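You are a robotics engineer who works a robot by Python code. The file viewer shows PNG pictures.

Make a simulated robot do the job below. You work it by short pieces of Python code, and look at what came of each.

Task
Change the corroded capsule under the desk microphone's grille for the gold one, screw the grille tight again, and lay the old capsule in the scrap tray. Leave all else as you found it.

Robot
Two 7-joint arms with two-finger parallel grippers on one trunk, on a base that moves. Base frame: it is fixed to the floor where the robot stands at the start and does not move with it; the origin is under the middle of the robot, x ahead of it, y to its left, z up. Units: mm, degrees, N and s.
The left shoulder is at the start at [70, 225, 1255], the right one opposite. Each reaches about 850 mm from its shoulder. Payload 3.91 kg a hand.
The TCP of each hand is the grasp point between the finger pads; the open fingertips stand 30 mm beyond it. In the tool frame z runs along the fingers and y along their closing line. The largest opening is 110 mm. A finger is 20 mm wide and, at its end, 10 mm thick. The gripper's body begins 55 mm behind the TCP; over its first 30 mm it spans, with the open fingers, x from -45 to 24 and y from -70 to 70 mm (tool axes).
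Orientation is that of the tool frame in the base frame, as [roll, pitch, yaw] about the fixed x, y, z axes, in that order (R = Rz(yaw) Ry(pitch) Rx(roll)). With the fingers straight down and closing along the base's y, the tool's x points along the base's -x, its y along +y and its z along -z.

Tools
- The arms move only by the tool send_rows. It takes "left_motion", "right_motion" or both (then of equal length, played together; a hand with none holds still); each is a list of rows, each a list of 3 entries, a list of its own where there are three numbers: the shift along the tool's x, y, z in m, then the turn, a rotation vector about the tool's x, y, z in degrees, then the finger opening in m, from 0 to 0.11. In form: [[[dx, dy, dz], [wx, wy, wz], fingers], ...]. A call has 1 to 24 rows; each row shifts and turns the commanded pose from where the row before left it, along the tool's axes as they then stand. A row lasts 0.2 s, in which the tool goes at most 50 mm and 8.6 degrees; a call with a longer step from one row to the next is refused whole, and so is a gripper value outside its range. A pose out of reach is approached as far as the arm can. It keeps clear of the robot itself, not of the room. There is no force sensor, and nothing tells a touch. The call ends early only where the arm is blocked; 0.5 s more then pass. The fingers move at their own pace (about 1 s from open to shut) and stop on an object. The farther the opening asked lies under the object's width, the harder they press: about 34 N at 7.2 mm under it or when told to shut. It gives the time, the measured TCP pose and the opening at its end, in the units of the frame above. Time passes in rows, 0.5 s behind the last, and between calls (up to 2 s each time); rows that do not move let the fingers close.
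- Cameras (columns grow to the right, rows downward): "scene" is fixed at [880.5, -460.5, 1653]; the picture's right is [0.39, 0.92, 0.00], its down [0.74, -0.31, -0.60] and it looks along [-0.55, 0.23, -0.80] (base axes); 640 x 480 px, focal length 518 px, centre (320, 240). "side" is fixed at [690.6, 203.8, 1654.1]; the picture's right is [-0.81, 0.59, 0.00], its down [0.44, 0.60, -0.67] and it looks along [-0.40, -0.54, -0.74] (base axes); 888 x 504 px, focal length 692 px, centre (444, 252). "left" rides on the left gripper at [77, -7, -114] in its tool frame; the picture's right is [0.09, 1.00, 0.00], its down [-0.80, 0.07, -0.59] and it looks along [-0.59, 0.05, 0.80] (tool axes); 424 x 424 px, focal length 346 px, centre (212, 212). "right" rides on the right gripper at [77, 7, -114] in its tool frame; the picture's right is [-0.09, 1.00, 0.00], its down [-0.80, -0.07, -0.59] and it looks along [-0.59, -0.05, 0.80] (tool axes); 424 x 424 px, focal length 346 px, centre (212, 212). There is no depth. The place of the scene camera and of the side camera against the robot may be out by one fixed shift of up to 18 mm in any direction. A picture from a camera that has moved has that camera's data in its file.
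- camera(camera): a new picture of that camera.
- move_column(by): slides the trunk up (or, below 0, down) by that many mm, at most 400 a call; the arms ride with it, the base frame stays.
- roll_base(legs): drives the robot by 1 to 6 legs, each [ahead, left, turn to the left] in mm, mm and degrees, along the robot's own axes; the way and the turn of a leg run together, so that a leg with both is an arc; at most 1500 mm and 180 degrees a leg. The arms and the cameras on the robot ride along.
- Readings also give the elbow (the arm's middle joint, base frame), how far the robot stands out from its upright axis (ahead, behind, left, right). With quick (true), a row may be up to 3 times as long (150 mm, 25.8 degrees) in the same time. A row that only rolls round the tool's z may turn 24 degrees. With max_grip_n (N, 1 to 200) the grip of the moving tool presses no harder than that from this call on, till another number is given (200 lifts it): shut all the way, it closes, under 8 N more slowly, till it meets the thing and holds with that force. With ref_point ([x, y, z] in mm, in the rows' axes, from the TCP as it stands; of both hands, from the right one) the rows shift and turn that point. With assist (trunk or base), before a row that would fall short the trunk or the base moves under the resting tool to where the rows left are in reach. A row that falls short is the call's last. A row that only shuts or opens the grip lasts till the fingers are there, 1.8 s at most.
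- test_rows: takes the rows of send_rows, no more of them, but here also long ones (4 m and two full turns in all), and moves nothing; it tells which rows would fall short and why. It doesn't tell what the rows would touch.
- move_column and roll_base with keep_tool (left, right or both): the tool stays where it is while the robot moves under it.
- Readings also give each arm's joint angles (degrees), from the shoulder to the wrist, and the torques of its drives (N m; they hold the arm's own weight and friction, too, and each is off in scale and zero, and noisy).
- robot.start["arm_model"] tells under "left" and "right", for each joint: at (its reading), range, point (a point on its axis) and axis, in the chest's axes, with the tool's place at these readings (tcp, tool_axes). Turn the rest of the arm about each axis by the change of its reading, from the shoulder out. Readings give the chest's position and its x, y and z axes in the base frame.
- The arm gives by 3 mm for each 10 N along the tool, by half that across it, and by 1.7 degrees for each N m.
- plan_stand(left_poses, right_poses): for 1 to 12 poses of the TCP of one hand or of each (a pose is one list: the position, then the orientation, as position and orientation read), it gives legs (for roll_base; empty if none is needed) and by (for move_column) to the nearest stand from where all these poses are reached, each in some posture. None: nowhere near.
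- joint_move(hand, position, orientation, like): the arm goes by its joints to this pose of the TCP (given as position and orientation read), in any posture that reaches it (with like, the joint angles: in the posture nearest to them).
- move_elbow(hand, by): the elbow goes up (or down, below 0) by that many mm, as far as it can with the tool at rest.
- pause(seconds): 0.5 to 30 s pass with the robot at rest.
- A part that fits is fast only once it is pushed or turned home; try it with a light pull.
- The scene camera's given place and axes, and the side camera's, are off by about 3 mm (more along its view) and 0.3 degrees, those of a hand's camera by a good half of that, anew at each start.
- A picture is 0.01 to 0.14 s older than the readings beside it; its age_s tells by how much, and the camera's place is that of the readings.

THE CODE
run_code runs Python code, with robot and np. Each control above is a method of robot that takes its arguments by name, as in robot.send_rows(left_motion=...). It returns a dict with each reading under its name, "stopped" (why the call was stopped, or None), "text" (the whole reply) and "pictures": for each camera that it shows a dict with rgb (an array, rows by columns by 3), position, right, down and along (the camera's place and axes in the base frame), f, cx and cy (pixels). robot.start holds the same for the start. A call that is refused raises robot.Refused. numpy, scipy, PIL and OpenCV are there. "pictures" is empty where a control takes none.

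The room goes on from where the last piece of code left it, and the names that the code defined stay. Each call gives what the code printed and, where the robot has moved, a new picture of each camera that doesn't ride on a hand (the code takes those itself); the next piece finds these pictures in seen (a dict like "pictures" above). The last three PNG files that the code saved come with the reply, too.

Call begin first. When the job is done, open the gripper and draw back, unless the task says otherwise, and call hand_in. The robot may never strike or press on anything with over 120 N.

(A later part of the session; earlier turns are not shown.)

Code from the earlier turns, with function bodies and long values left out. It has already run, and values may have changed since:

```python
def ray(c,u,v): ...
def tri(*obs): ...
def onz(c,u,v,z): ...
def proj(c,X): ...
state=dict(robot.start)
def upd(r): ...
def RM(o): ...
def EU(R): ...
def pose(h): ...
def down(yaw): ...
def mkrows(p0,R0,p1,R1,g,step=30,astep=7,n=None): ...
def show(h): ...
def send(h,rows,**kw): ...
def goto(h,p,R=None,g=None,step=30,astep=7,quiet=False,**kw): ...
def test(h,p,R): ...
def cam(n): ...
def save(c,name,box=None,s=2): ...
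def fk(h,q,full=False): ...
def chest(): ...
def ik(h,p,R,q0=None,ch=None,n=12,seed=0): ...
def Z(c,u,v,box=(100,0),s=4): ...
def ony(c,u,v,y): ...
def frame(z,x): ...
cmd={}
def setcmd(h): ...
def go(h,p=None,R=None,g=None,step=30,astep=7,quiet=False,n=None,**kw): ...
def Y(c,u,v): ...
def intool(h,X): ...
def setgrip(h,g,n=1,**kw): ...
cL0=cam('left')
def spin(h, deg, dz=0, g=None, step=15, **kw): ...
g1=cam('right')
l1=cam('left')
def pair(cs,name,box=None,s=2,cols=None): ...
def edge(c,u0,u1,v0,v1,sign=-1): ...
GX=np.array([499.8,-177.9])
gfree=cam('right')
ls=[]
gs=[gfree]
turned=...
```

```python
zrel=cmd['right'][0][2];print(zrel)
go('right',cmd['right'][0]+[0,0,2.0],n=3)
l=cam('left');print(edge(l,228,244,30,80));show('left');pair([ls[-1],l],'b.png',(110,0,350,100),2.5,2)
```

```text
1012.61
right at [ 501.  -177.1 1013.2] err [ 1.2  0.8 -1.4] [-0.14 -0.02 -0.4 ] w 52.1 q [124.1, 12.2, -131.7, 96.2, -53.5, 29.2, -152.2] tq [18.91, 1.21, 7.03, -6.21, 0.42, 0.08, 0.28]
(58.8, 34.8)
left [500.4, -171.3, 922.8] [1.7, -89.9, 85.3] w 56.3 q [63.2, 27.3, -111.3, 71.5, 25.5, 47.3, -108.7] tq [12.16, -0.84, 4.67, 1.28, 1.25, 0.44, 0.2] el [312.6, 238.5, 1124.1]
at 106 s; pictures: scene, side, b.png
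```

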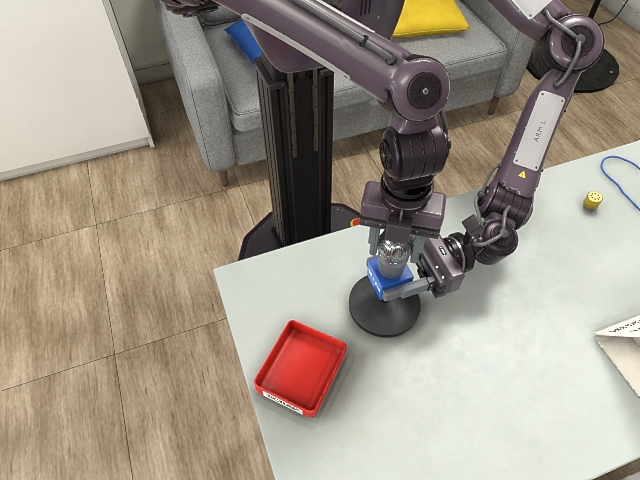

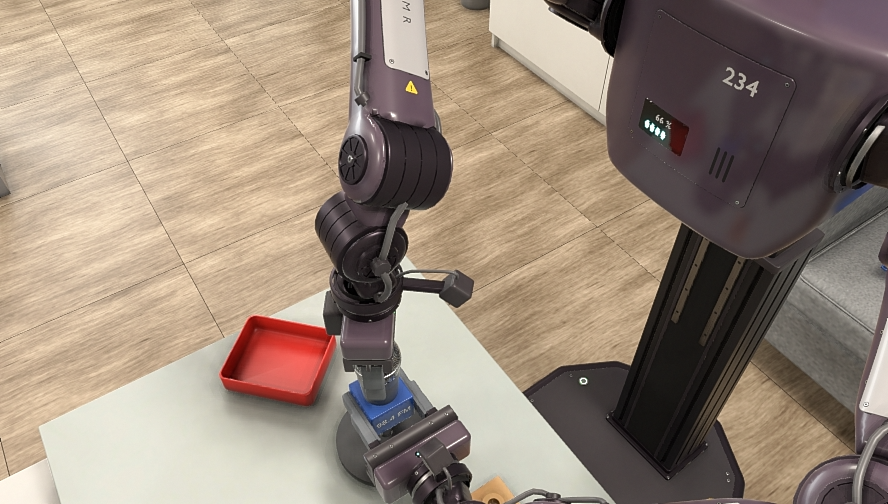

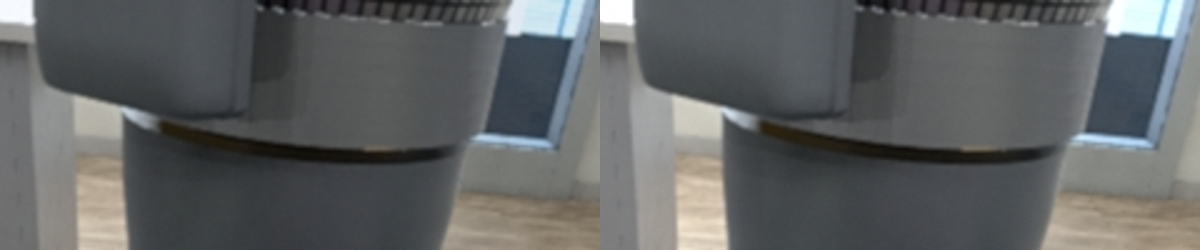

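```python
def stroke(z,pre=2.0):
    global turned,ls,gs
    go('right',[*GX,cmd['right'][0][2]-pre],n=2,quiet=True)
    setgrip('right',0.066,n=2)
    spin('right',-315,step=20)
    go('right',[*GX,z],step=10)
    gs=[cam('right')];ls=[]
    setgrip('right',0.0,max_grip_n=7)
    setgrip('right',0.0,n=3,max_grip_n=200)
    go('right',[*GX,z+pre],n=2)
    for i in range(7):
        spin('right',45,dz=0.12,step=8);turned+=45
        l=cam('left');ls.append(l);gs.append(cam('right'));e=edge(l,228,244,20,80);print(turned,e,round(65.2-turned*0.0103,1))
        if e[0]<65.2-turned*0.0103-2.5: print('jump');break
    pair([gs[0],gs[-1]],'a.png',(92,40,332,260),2.5,2);pair(ls,'b.png',(110,0,350,100),2.5,2)
stroke(1011.5)
```

```text
right w 66.2 [501.0, -176.7, 1013.6] tq [17.4, 0.88, 5.51, -5.15, -0.18, 0.13, 0.25]
right at [ 500.4 -176.6 1012.9] err [0.6 1.3 0.3] [-0.07 -0.21 -0.3 ] w 66.2 q7 153.4 tq [18.08, 1.01, 6.92, -3.57, -0.08, 0.03, 0.28]
right at [ 500.3 -177.6 1011.2] err [ 0.5  0.3 -0.3] [-0.2  -0.03 -0.2 ] w 66.2 q [110.7, 19.4, -113.2, 92.5, -73.0, 18.3, 153.4] tq [18.23, 0.06, 6.75, -3.74, -0.09, 0.03, 0.21]
right w 52.5 [500.2, -178.0, 1011.5] tq [18.98, 0.35, 7.3, -4.24, -0.21, 0.11, 0.19]
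right w 52.4 [500.2, -178.1, 1011.5] tq [19.24, 0.14, 7.67, -3.66, -0.13, 0.07, 0.22]
right at [ 500.2 -178.1 1011.5] err [ 0.4 -0.2 -2. ] [-0.17 -0.23 -0.2 ] w 52.4 q [110.7, 19.4, -113.1, 92.7, -73.1, 18.2, 153.3] tq [20.6, 1.28, 8.69, -3.71, -0.25, 0.1, 0.25]
right at [ 500.3 -177.4 1013.2] err [ 0.5  0.5 -0.4] [ 0.1 -0.2 -0.2] w 52.4 q7 110.4 tq [20.67, 0.27, 7.32, -4.66, 0.11, -0.04, 0.15]
679 (58.09, 32.6) 58.2
right at [ 500.4 -177.5 1013.3] err [ 0.6  0.4 -0.4] [ 0.13 -0.18 -0.3 ] w 52.4 q7 69.3 tq [18.76, 0.09, 6.37, -4.37, 0.02, 0.21, 0.22]
724 (57.74, 29.5) 57.7
right at [ 500.7 -177.3 1013.5] err [ 0.9  0.6 -0.4] [ 0.14  0.02 -0.2 ] w 52.4 q7 25.1 tq [20.72, 0.46, 6.54, -5.81, -0.06, 0.19, 0.17]
769 (57.22, 31.6) 57.3
right at [ 500.7 -177.1 1013.6] err [ 0.9  0.8 -0.4] [ 0.15 -0.28 -0.2 ] w 52.4 q7 -19.1 tq [19.61, 1.15, 6.68, -5.23, 0.0, 0.24, 0.14]
814 (55.3, 6.9) 56.8
right at [ 500.6 -176.9 1013.7] err [ 0.8  1.  -0.4] [ 0.14  0.02 -0.1 ] w 52.4 q7 -63.7 tq [18.72, 0.28, 6.44, -4.73, 0.05, 0.6, 0.2]
859 (56.16, 34.1) 56.4
right at [ 500.2 -177.5 1014.1] err [ 0.4  0.4 -0.1] [-0.  -0.  -0.4] w 52.4 q7 -109.5 tq [18.44, 0.49, 6.35, -4.48, -0.03, 0.17, 0.19]
904 (55.93, 33.4) 55.9
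right at [ 500.2 -177.6 1014.2] err [ 0.4  0.3 -0.1] [-0.08  0.06 -0.2 ] w 52.0 q7 -152.3 tq [18.69, 0.63, 5.53, -5.61, 0.04, 0.11, 0.18]
949 (55.2, 28.7) 55.4
at 126 s; pictures: scene, side, a.png, b.png
```

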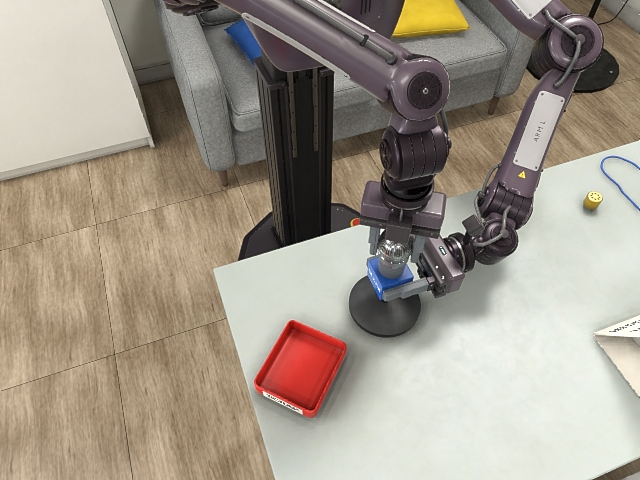

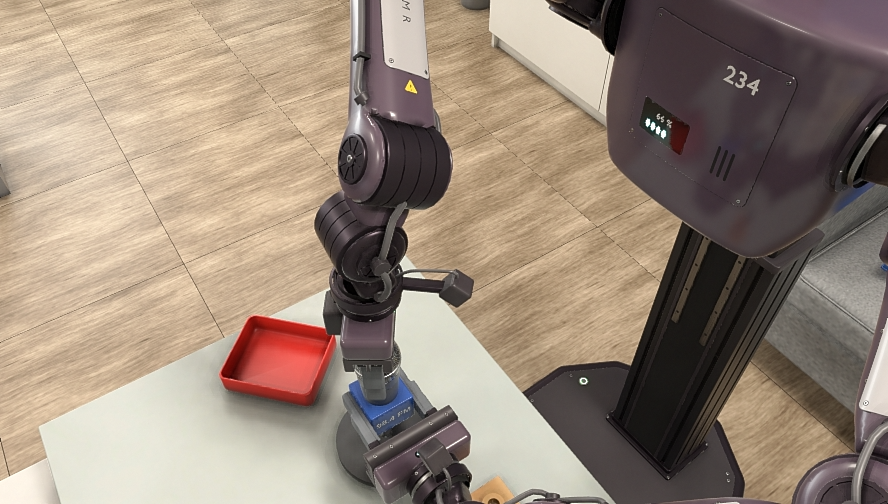

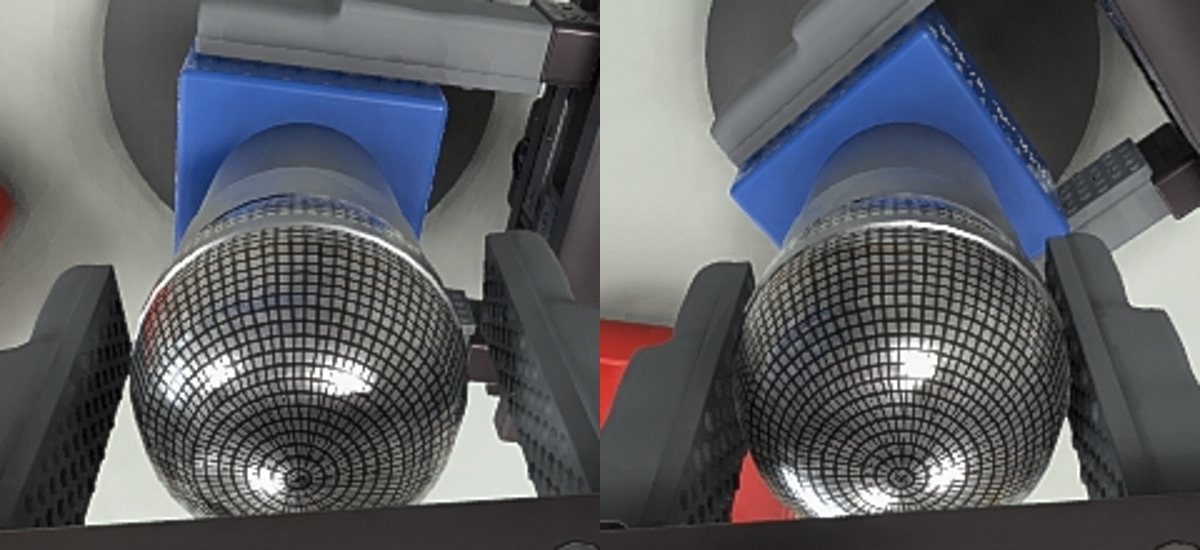

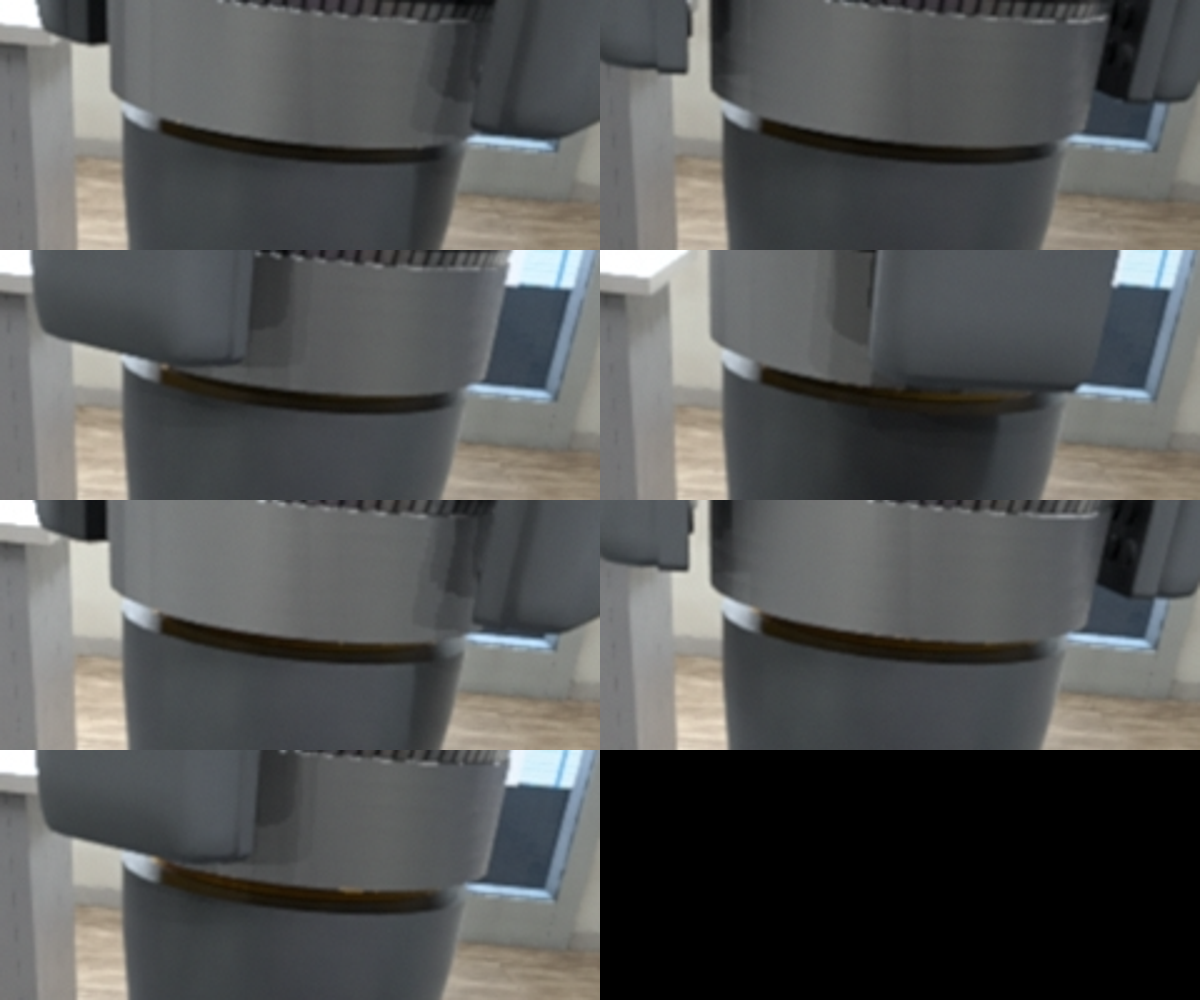

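```python
go('right',cmd['right'][0]+[0,0,2.5],n=3)
l=cam('left');print(edge(l,228,244,20,80));show('left');pair([ls[-1],l],'b.png',(110,0,350,100),2.5,2)
```

```text
right at [ 500.2 -177.6 1014.2] err [ 0.4  0.3 -2.6] [-0.08  0.06 -0.3 ] w 52.0 q [124.1, 12.2, -131.8, 96.4, -53.2, 29.2, -152.3] tq [21.28, 2.12, 6.72, -5.86, -0.35, 0.31, 0.29]
(55.13, 26.9)
left [500.6, -171.2, 922.9] [0.6, -89.8, 86.4] w 56.0 q [63.0, 27.1, -111.2, 71.1, 25.6, 47.5, -108.7] tq [11.29, -0.5, 4.88, 1.04, 1.44, 0.45, 0.17] el [313.3, 236.4, 1123.9]
at 127 s; pictures: scene, side, b.png
```

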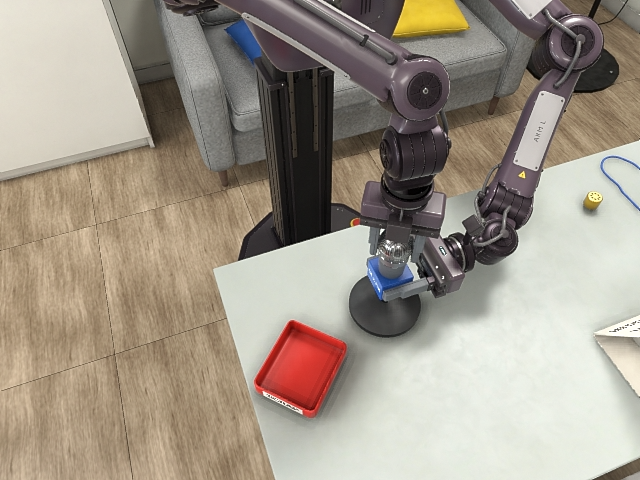

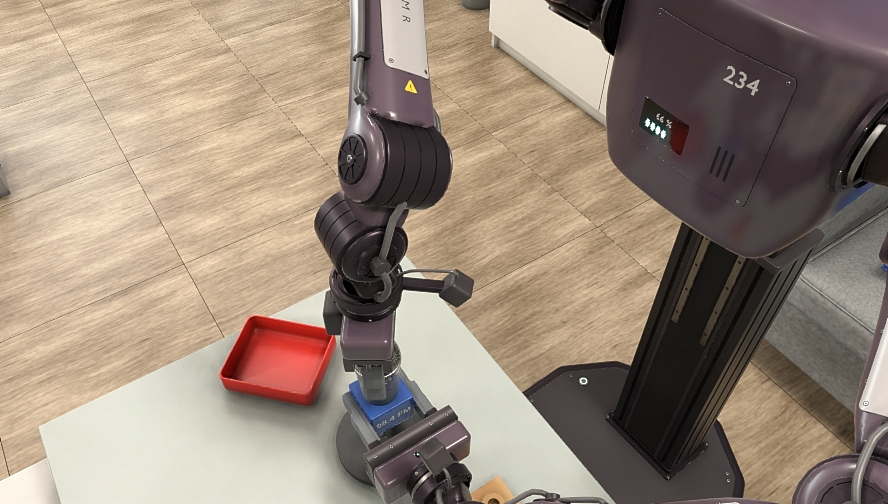

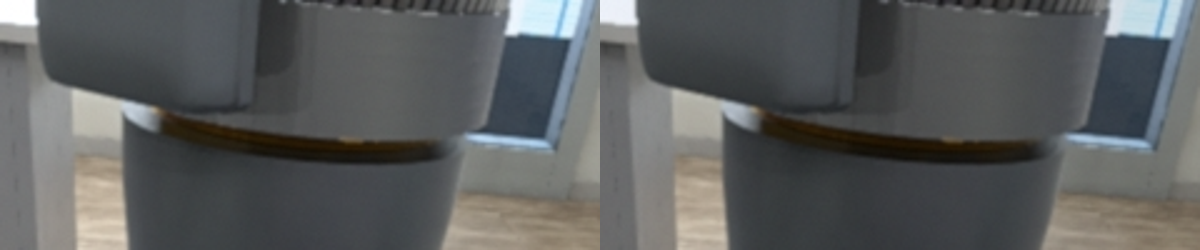

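```python
go('right',cmd['right'][0]+[0,0,-1.5],n=2,quiet=True)
stroke(1012.3,pre=2.5)
```

```text
right w 66.0 [501.4, -176.6, 1012.5] tq [18.43, 1.36, 5.75, -5.26, -0.14, 0.15, 0.26]
right at [ 501.9 -176.8 1012.2] err [ 2.1  1.1 -0.6] [-0.28 -0.14 -0.4 ] w 66.0 q7 153.5 tq [18.35, 0.96, 6.89, -3.96, -0.17, 0.2, 0.14]
right at [ 501.9 -176.9 1012. ] err [ 2.1  1.  -0.3] [-0.3  -0.05 -0.3 ] w 66.0 q [110.5, 19.2, -113.4, 92.3, -72.8, 18.2, 153.3] tq [18.55, 0.46, 6.81, -3.65, -0.13, 0.12, 0.24]
right w 52.7 [499.7, -177.6, 1010.9] tq [18.69, -0.1, 7.34, -3.86, -0.27, 0.3, 0.21]
right w 52.1 [499.7, -177.5, 1010.9] tq [18.74, 0.12, 7.52, -4.16, -0.13, 0.21, 0.23]
right at [ 499.7 -177.6 1010.9] err [-0.1  0.3 -3.9] [-0.07 -0.21 -0.3 ] w 52.1 q [110.4, 19.4, -113.3, 92.6, -72.8, 18.0, 153.4] tq [21.48, 1.23, 8.85, -4.21, -0.34, 0.14, 0.26]
right at [ 499.8 -177.5 1011.1] err [ 0.   0.4 -3.8] [-0.06 -0.08 -0.3 ] w 52.1 q7 110.6 tq [22.42, 1.9, 8.27, -5.96, -0.01, -0.47, 0.16]
994 (54.36, 30.2) 55.0
right at [ 499.5 -177.3 1011.2] err [-0.3  0.6 -3.8] [ 0.1   0.02 -0.2 ] w 52.1 q7 69.3 tq [21.86, 1.29, 7.39, -6.3, -0.04, -0.02, 0.15]
1039 (53.58, 25.1) 54.5
right at [ 500.3 -177.8 1014.6] err [ 0.5  0.1 -0.6] [-0.06 -0.08 -0.2 ] w 52.1 q7 25.2 tq [19.09, 0.84, 5.83, -5.96, 0.06, -0.06, 0.27]
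1084 (45.94, 28.9) 54.0
jump
at 141 s; pictures: scene, side, a.png, b.png
```

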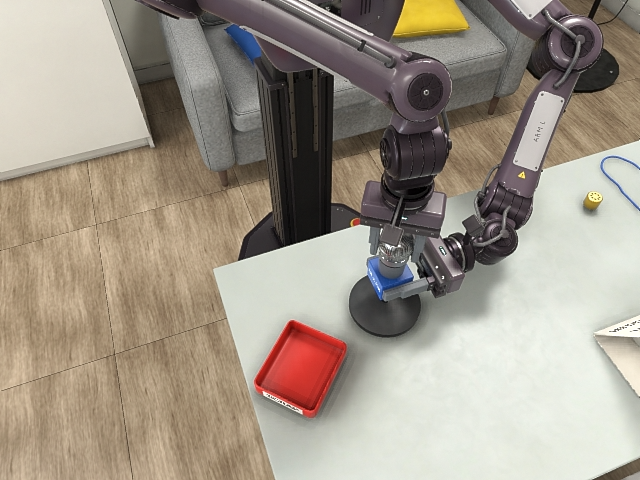

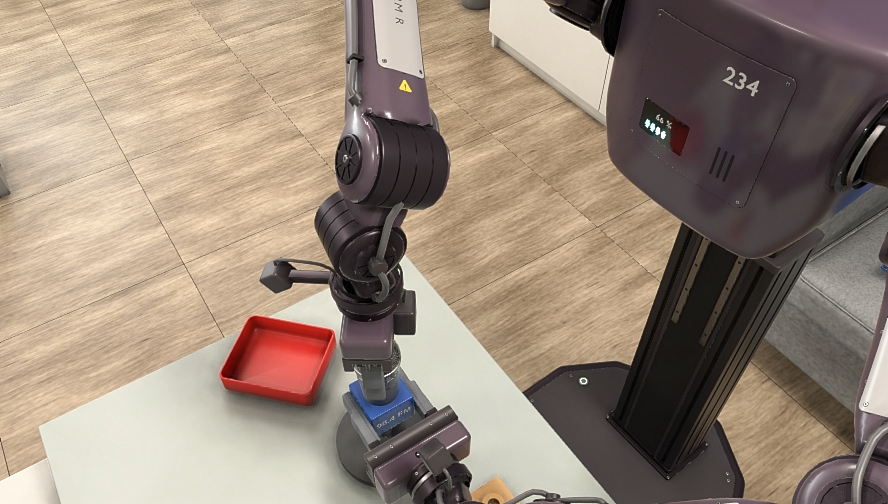

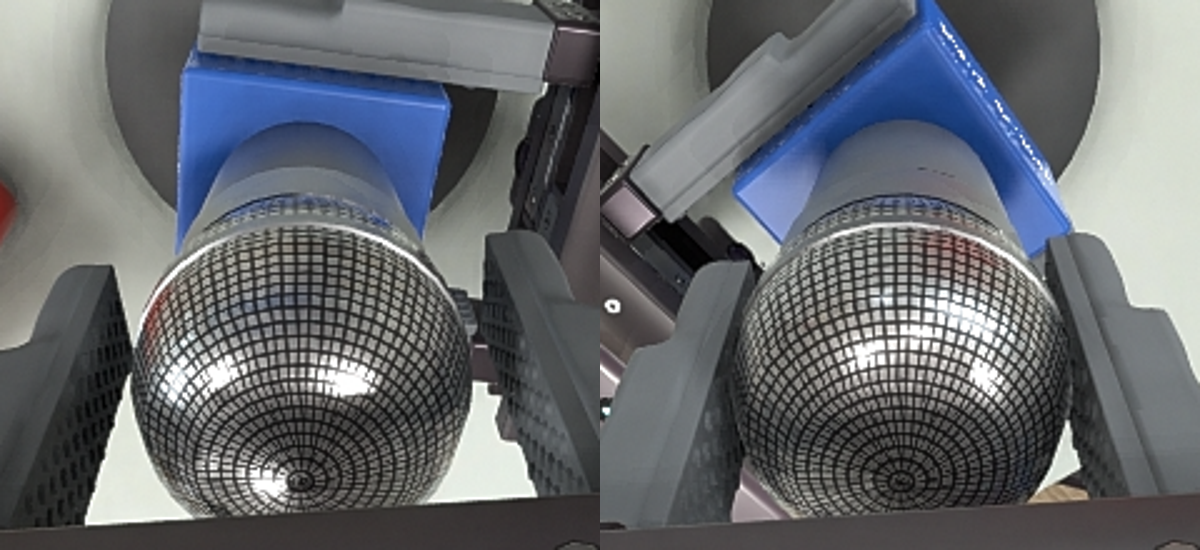

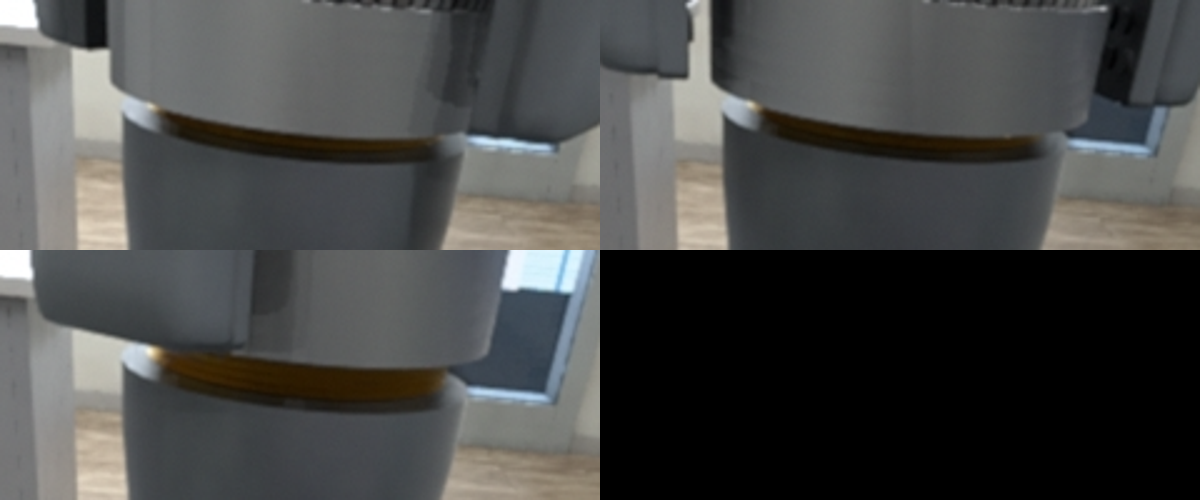

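```python
relpose=cmd['right'];grel=gs[-1]
ls=[]
go('right',[*GX,1023],step=2);ls.append(cam('left'))
go('right',[*GX,1040],step=3);ls.append(cam('left'))
go('right',[*GX,1085],step=6);ls.append(cam('left'))
gup=cam('right')
pair(ls,'b.png',(110,0,350,130),2.5,2);save(gup,'a.png')
```

```text
right at [ 500.2 -176.8 1021. ] err [ 0.4  1.1 -2. ] [-0.06 -0.08 -0.2 ] w 52.1 q [122.3, 14.3, -127.6, 95.6, -58.4, 28.1, 25.1] tq [18.61, 0.94, 6.39, -6.02, -0.23, 0.15, 0.19]
right at [ 500.3 -178.  1039.3] err [ 0.5 -0.1 -0.7] [-0.06 -0.08 -0.2 ] w 52.1 q [124.1, 14.7, -126.7, 95.7, -59.8, 29.9, 24.6] tq [17.87, 1.33, 5.69, -5.57, -0.23, 0.14, 0.25]
right at [ 501.5 -176.  1083.6] err [ 1.7  1.9 -1.4] [-0.06 -0.08 -0.2 ] w 52.1 q [128.6, 15.0, -124.8, 94.7, -63.7, 34.9, 22.7] tq [18.0, 0.81, 5.76, -6.32, -0.22, 0.15, 0.21]
at 146 s; pictures: scene, side, b.png, a.png
```

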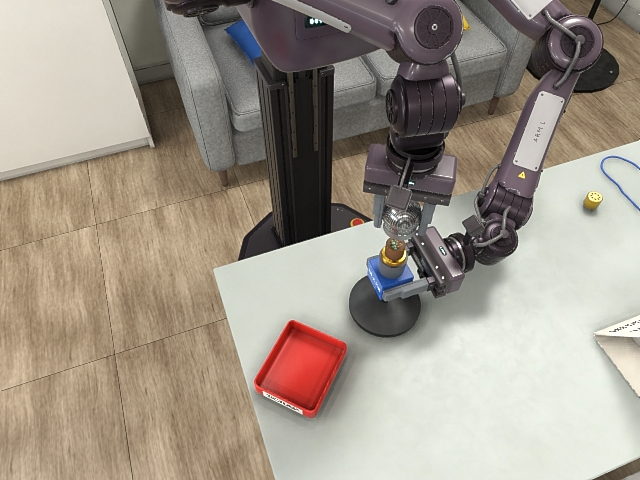

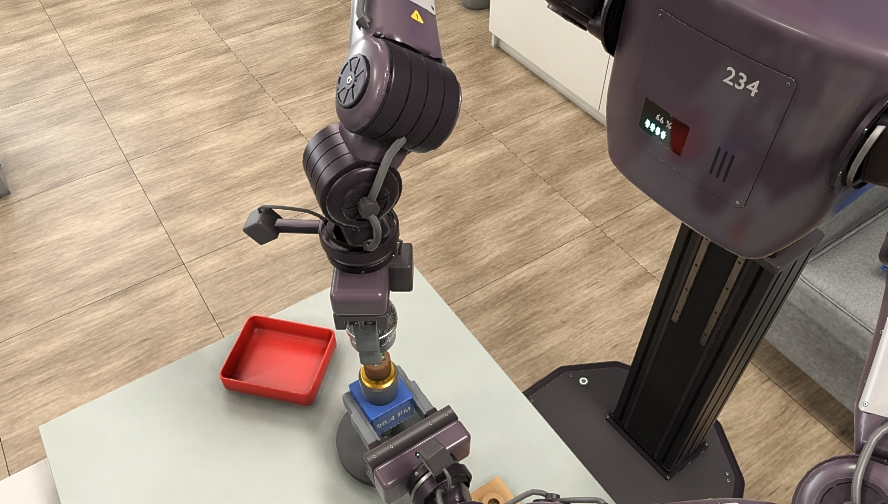

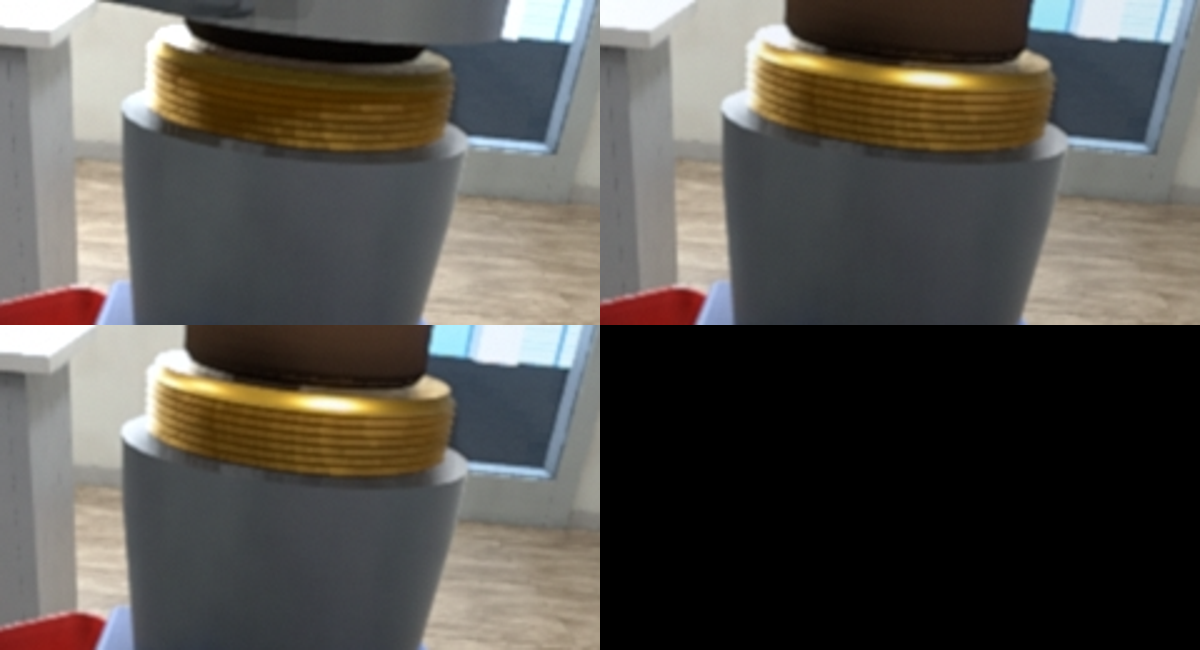

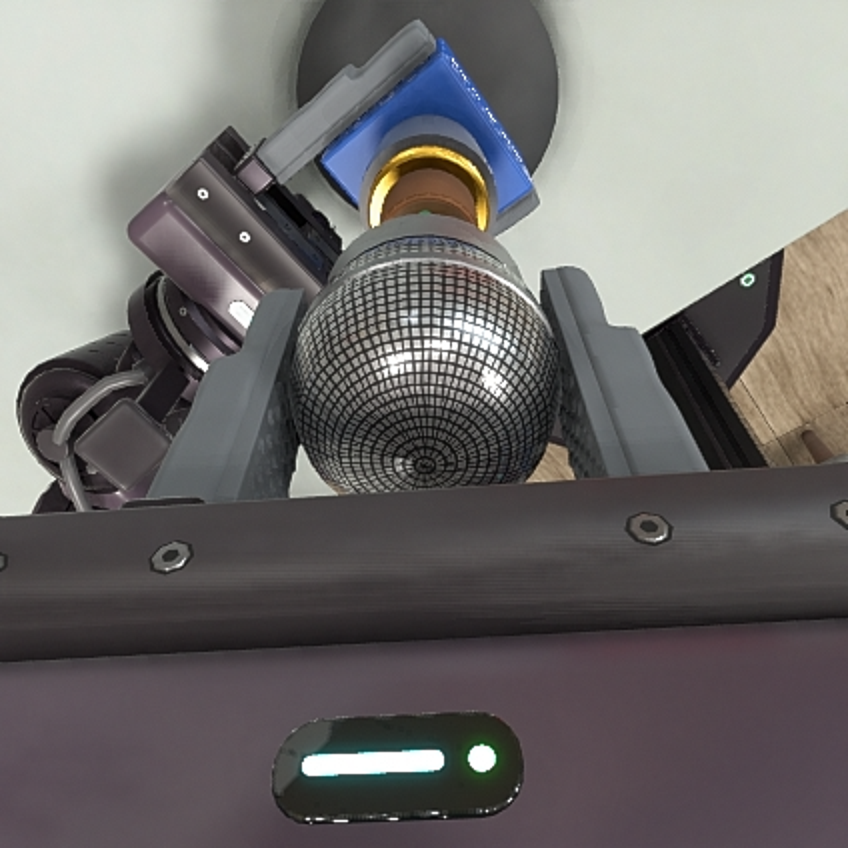

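```python
Rg=cmd['right'][1];print(EU(Rg))
REST=np.array([405,-295])
print(ik('right',[*REST,852],Rg,state['right_joint angles']))
go('right',[*REST,1085],step=20)
go('right',[*REST,880],step=20)
c=cam('right');save(c,'a.png')
```

```text
[ 1.80000000e+02  2.54444375e-14 -3.60000000e+01]
[(array([  88.,   45., -115.,  109.,  -65.,  -10.,    8.]), 19, array([ 298., -530., 1239.]))]
right at [ 403.3 -293.4 1084.3] err [-1.7  1.6 -0.7] [-0.06 -0.08 -0.2 ] w 52.1 q [140.1, 41.8, -129.3, 123.7, -68.2, 27.8, 20.9] tq [13.36, -3.42, 6.05, -5.49, -0.3, 0.17, 0.25]
right at [ 405.7 -296.2  880. ] err [ 0.7 -1.2  0. ] [-0.06 -0.08 -0.2 ] w 52.1 q [100.2, 42.4, -125.1, 113.4, -61.0, -4.1, 13.9] tq [15.54, -0.98, 6.77, -0.76, -0.07, 0.07, 0.28]
at 151 s; pictures: scene, side, a.png
```

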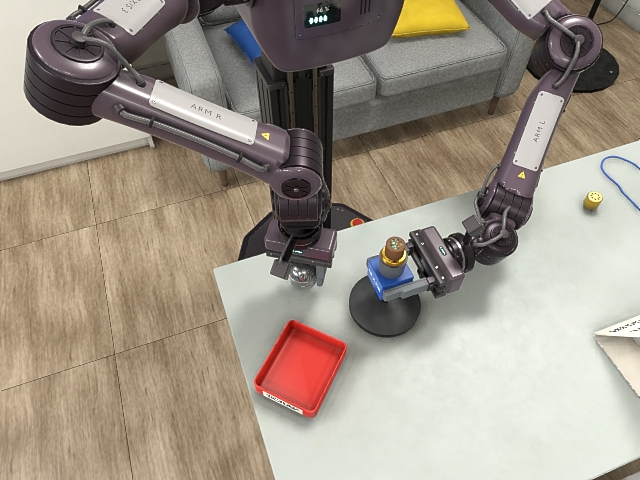

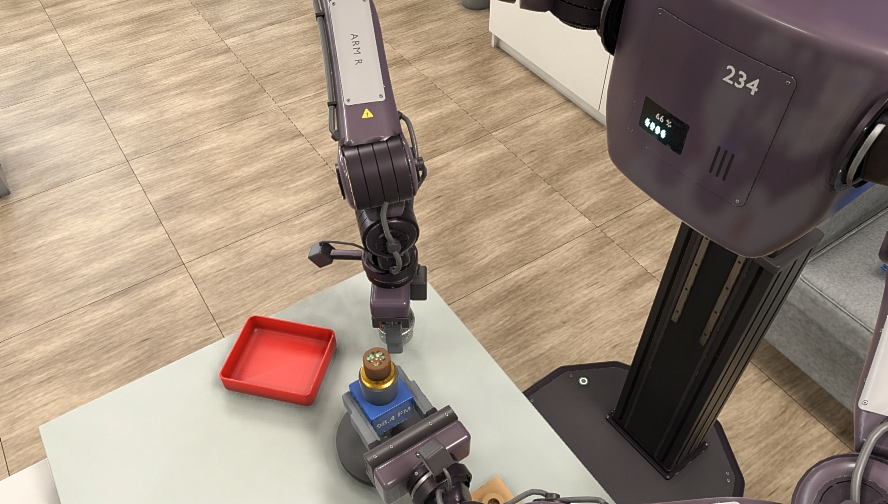

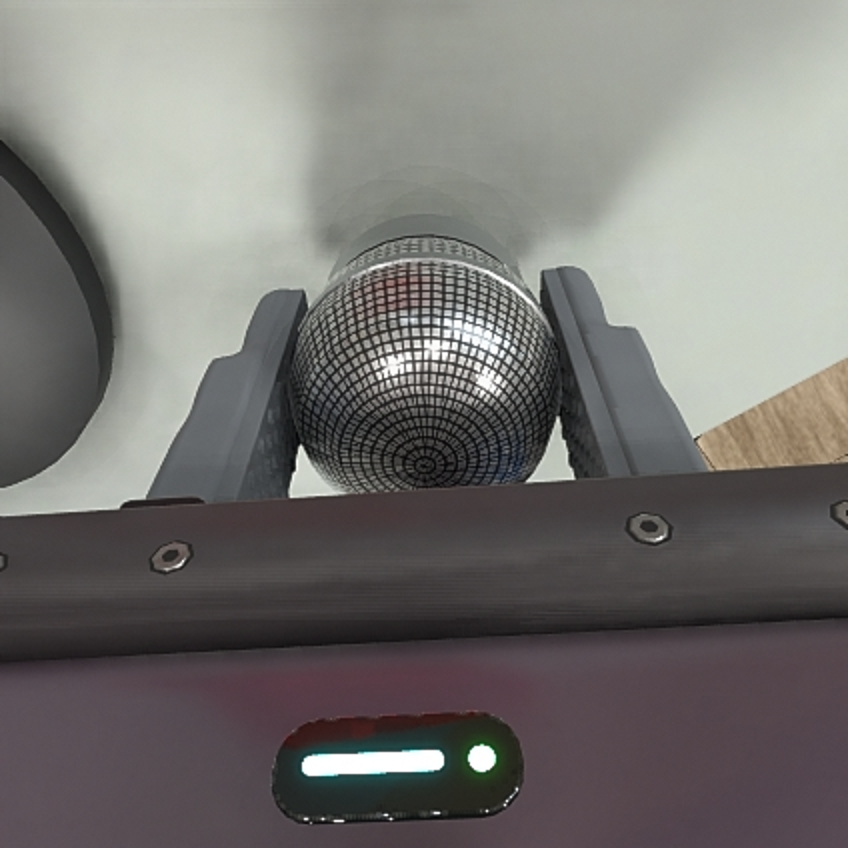

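```python
go('right',[*REST,860],step=5)
for z in np.arange(858,843,-1.5):
    go('right',[*REST,z],n=2,quiet=True)
    p=pose('right')[0];print(z,p,round(p[2]-z,1),state['right_joint torques'])
    if p[2]-z>2.6:break
c=cam('right');save(c,'a.png')
```

```text
right at [ 405.7 -295.   858.6] err [ 0.7  0.  -1.4] [-0.06 -0.08 -0.1 ] w 52.1 q [95.6, 42.1, -124.1, 111.0, -59.9, -6.7, 12.1] tq [15.68, 0.0, 6.1, -0.23, -0.09, 0.0, 0.22]
858.0 [ 405.7 -293.7  857.5] -0.5 [15.43, -0.3, 6.42, -0.45, -0.08, -0.05, 0.22]
856.5 [ 406.2 -295.9  855.1] -1.4 [15.6, -0.26, 6.79, -0.4, -0.03, -0.03, 0.22]
855.0 [ 406.7 -295.3  854.9] -0.1 [15.08, -1.01, 6.36, -0.63, -0.05, -0.01, 0.24]
853.5 [ 406.7 -294.1  852.6] -0.9 [14.98, -0.7, 6.36, -0.54, -0.1, -0.05, 0.24]
852.0 [ 405.1 -295.   850.4] -1.6 [15.33, -0.19, 6.43, -0.54, -0.1, -0.02, 0.2]
850.5 [ 405.2 -294.7  849.9] -0.6 [13.75, -0.88, 5.8, -0.57, 0.34, 0.12, 0.2]
849.0 [ 405.2 -294.7  849.9] 0.9 [12.99, -1.65, 5.53, -0.92, 0.56, -0.02, 0.2]
847.5 [ 405.2 -294.7  849.9] 2.4 [12.66, -1.51, 5.02, -0.91, 0.68, -0.03, 0.2]
846.0 [ 405.2 -294.7  849.9] 3.9 [10.01, -1.69, 3.48, -0.58, 0.5, 0.07, 0.19]
at 157 s; pictures: scene, side, a.png
```

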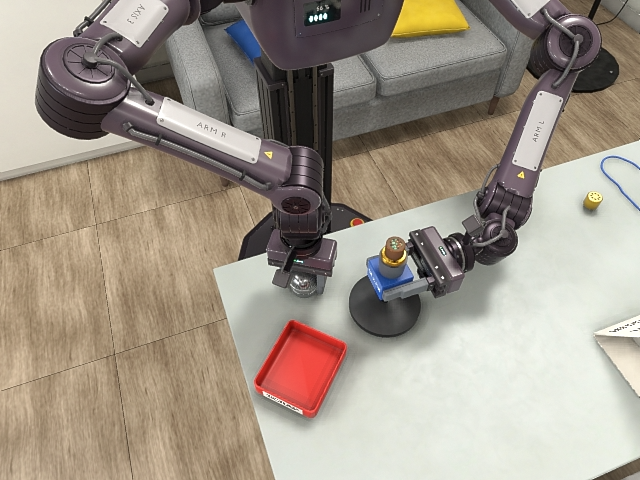

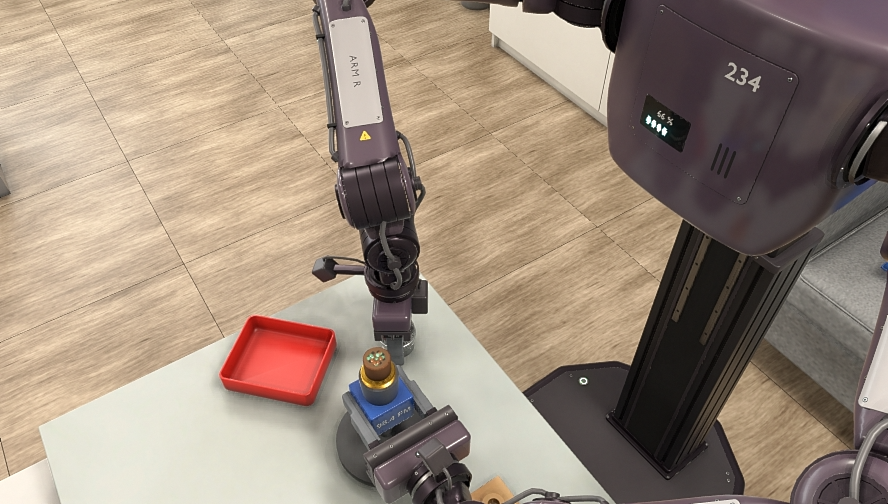

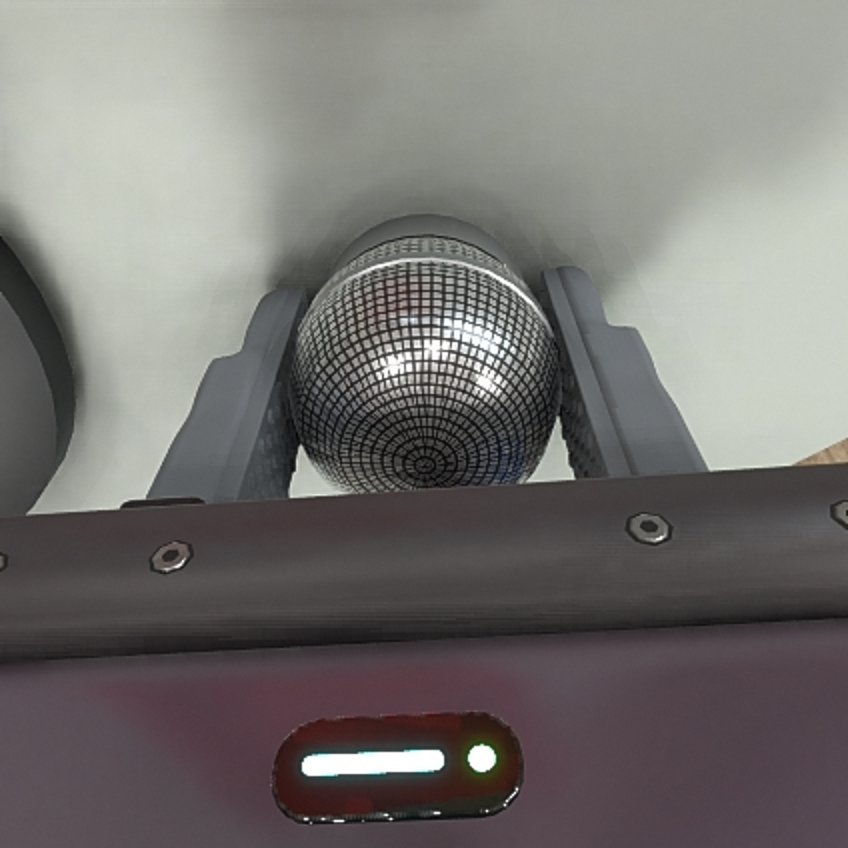

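```python
go('right',[*REST,850],n=2)
setgrip('right',0.058,n=2)
setgrip('right',0.075,n=2)
grest=cam('right')
go('right',[*REST,900],step=10)
c=cam('right');pair([grest,c],'a.png',(92,40,332,260),2.5,2)
go('right',[*REST,1075],step=30)
go('right',[*GX,1070],down(270),step=20)
cc=cam('right');save(cc,'b.png',(112,30,312,230),4)
```

```text
right at [ 405.2 -294.7  849.9] err [ 0.2  0.3 -0.1] [ 0.02 -0.14 -0.2 ] w 52.1 q [94.4, 41.6, -124.2, 109.9, -59.1, -7.3, 11.7] tq [15.21, -0.25, 6.39, 0.04, 0.26, -0.01, 0.22]
right w 58.2 [404.6, -294.2, 848.5] tq [14.75, 0.03, 6.02, -0.54, -0.42, 0.14, 0.15]
right w 74.7 [405.2, -294.6, 850.5] tq [14.64, -1.02, 5.81, -0.68, -0.21, 0.17, 0.25]
right at [ 405.6 -293.9  899.6] err [ 0.6  1.1 -0.4] [-0.  -0.  -0.2] w 74.8 q [99.8, 44.3, -120.9, 114.8, -65.2, -3.5, 14.1] tq [15.48, -1.5, 6.6, -0.73, -0.26, 0.19, 0.26]
right at [ 404.2 -291.9 1076.2] err [-0.8  3.1  1.2] [ 0.02 -0.14 -0.2 ] w 74.8 q [132.1, 45.2, -121.0, 123.0, -74.8, 24.0, 19.4] tq [13.26, -3.51, 5.82, -4.93, -0.24, 0.17, 0.19]
right at [ 500.  -175.2 1071. ] err [0.2 2.7 1. ] [-0.4 -0.2 -0.6] w 74.8 q [120.6, 17.8, -116.0, 93.2, -72.7, 27.6, 73.4] tq [17.5, 1.16, 6.77, -4.72, -0.1, 0.01, 0.21]
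at 165 s; pictures: scene, side, a.png, b.png
```

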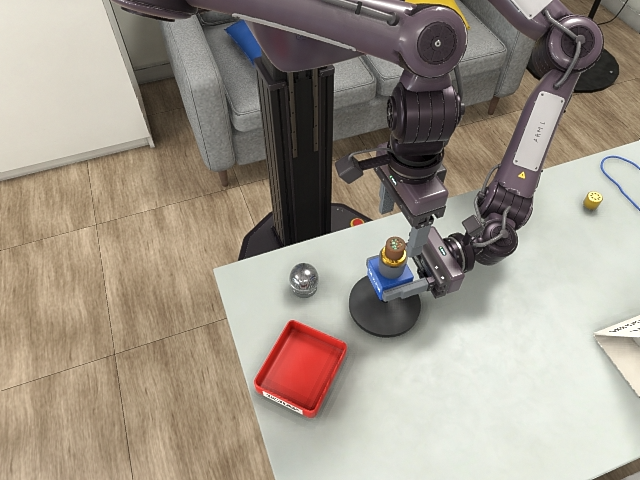

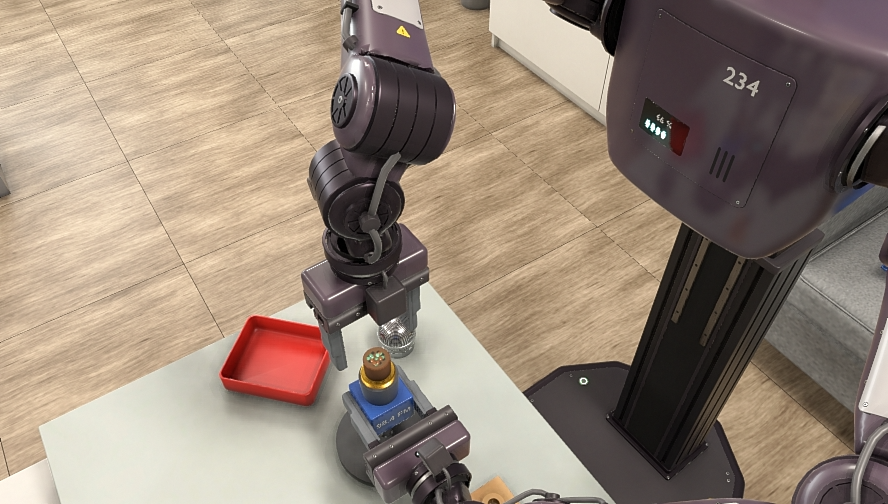

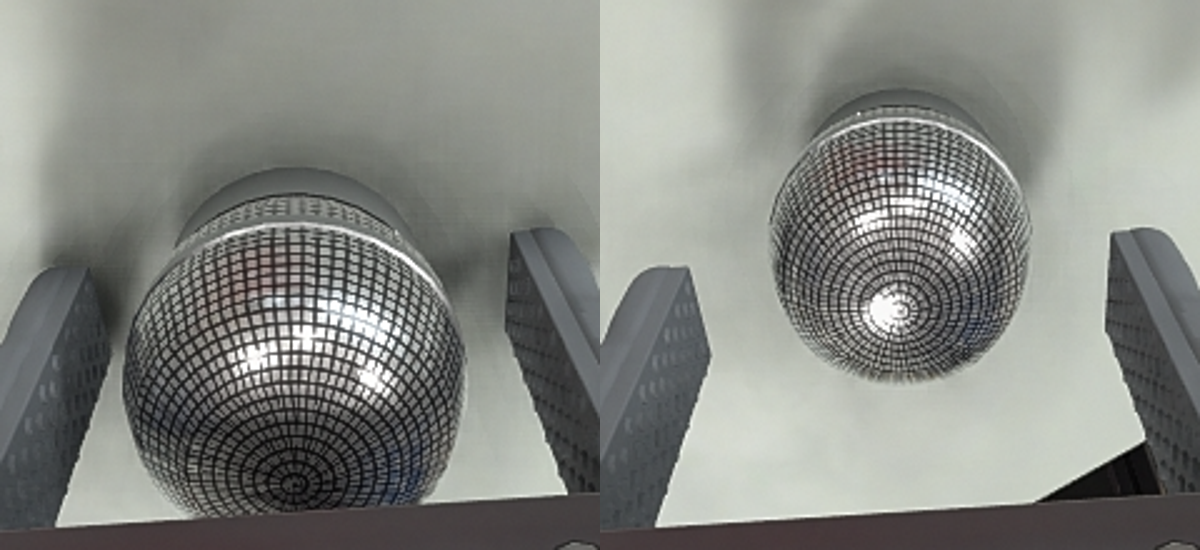

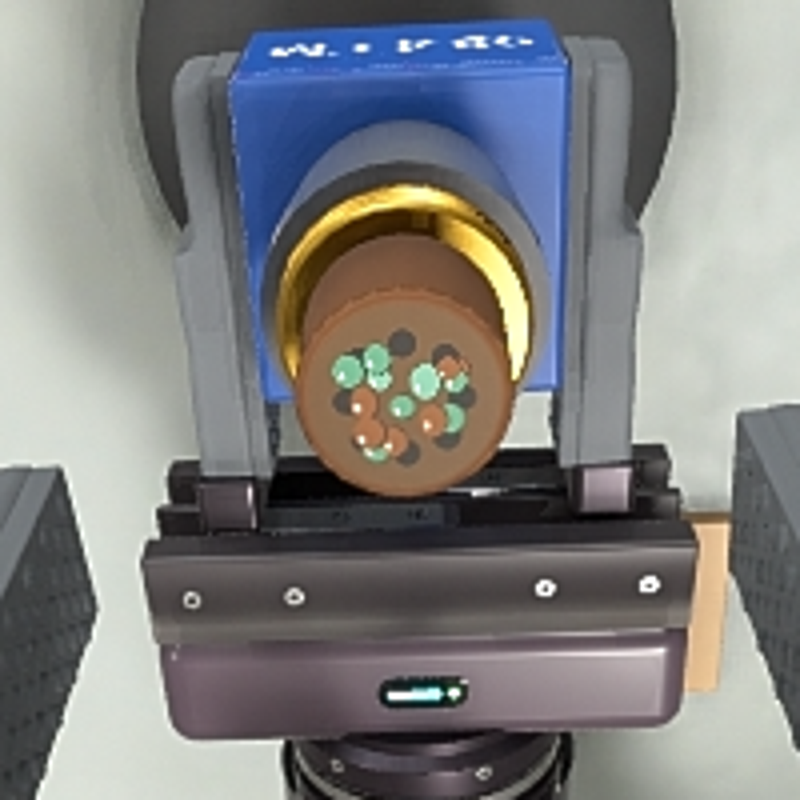

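```python
print('top',ony(cc,112+405/4,30+398/4,-177.6))
lc=cam('left')
print('left cam: ring top/edge',ony(lc,110+(750-600)/2.5,50/2.5,-177.5+3),ony(lc,110+(722-600)/2.5,105/2.5,-177.5+3))
go('right',[*GX,1021],g=0.05,step=10)
cc2=cam('right');lc=cam('left');save(cc2,'a.png',(112,60,312,260),4);save(lc,'b.png',(110,0,350,130),4)
```

```text
top [ 500.4 -177.6 1006.3]
left cam: ring top/edge [ 518.1 -174.5  984.4] [ 521.4 -174.5  978.3]
right at [ 499.9 -177.4 1020.6] err [ 0.1  0.5 -0.4] [-0.2 -0.1 -0.4] w 50.1 q [114.9, 17.9, -117.6, 93.3, -69.2, 22.1, 74.3] tq [18.52, 0.51, 6.83, -4.28, -0.11, 0.04, 0.29]
at 166 s; pictures: scene, side, a.png, b.png
```

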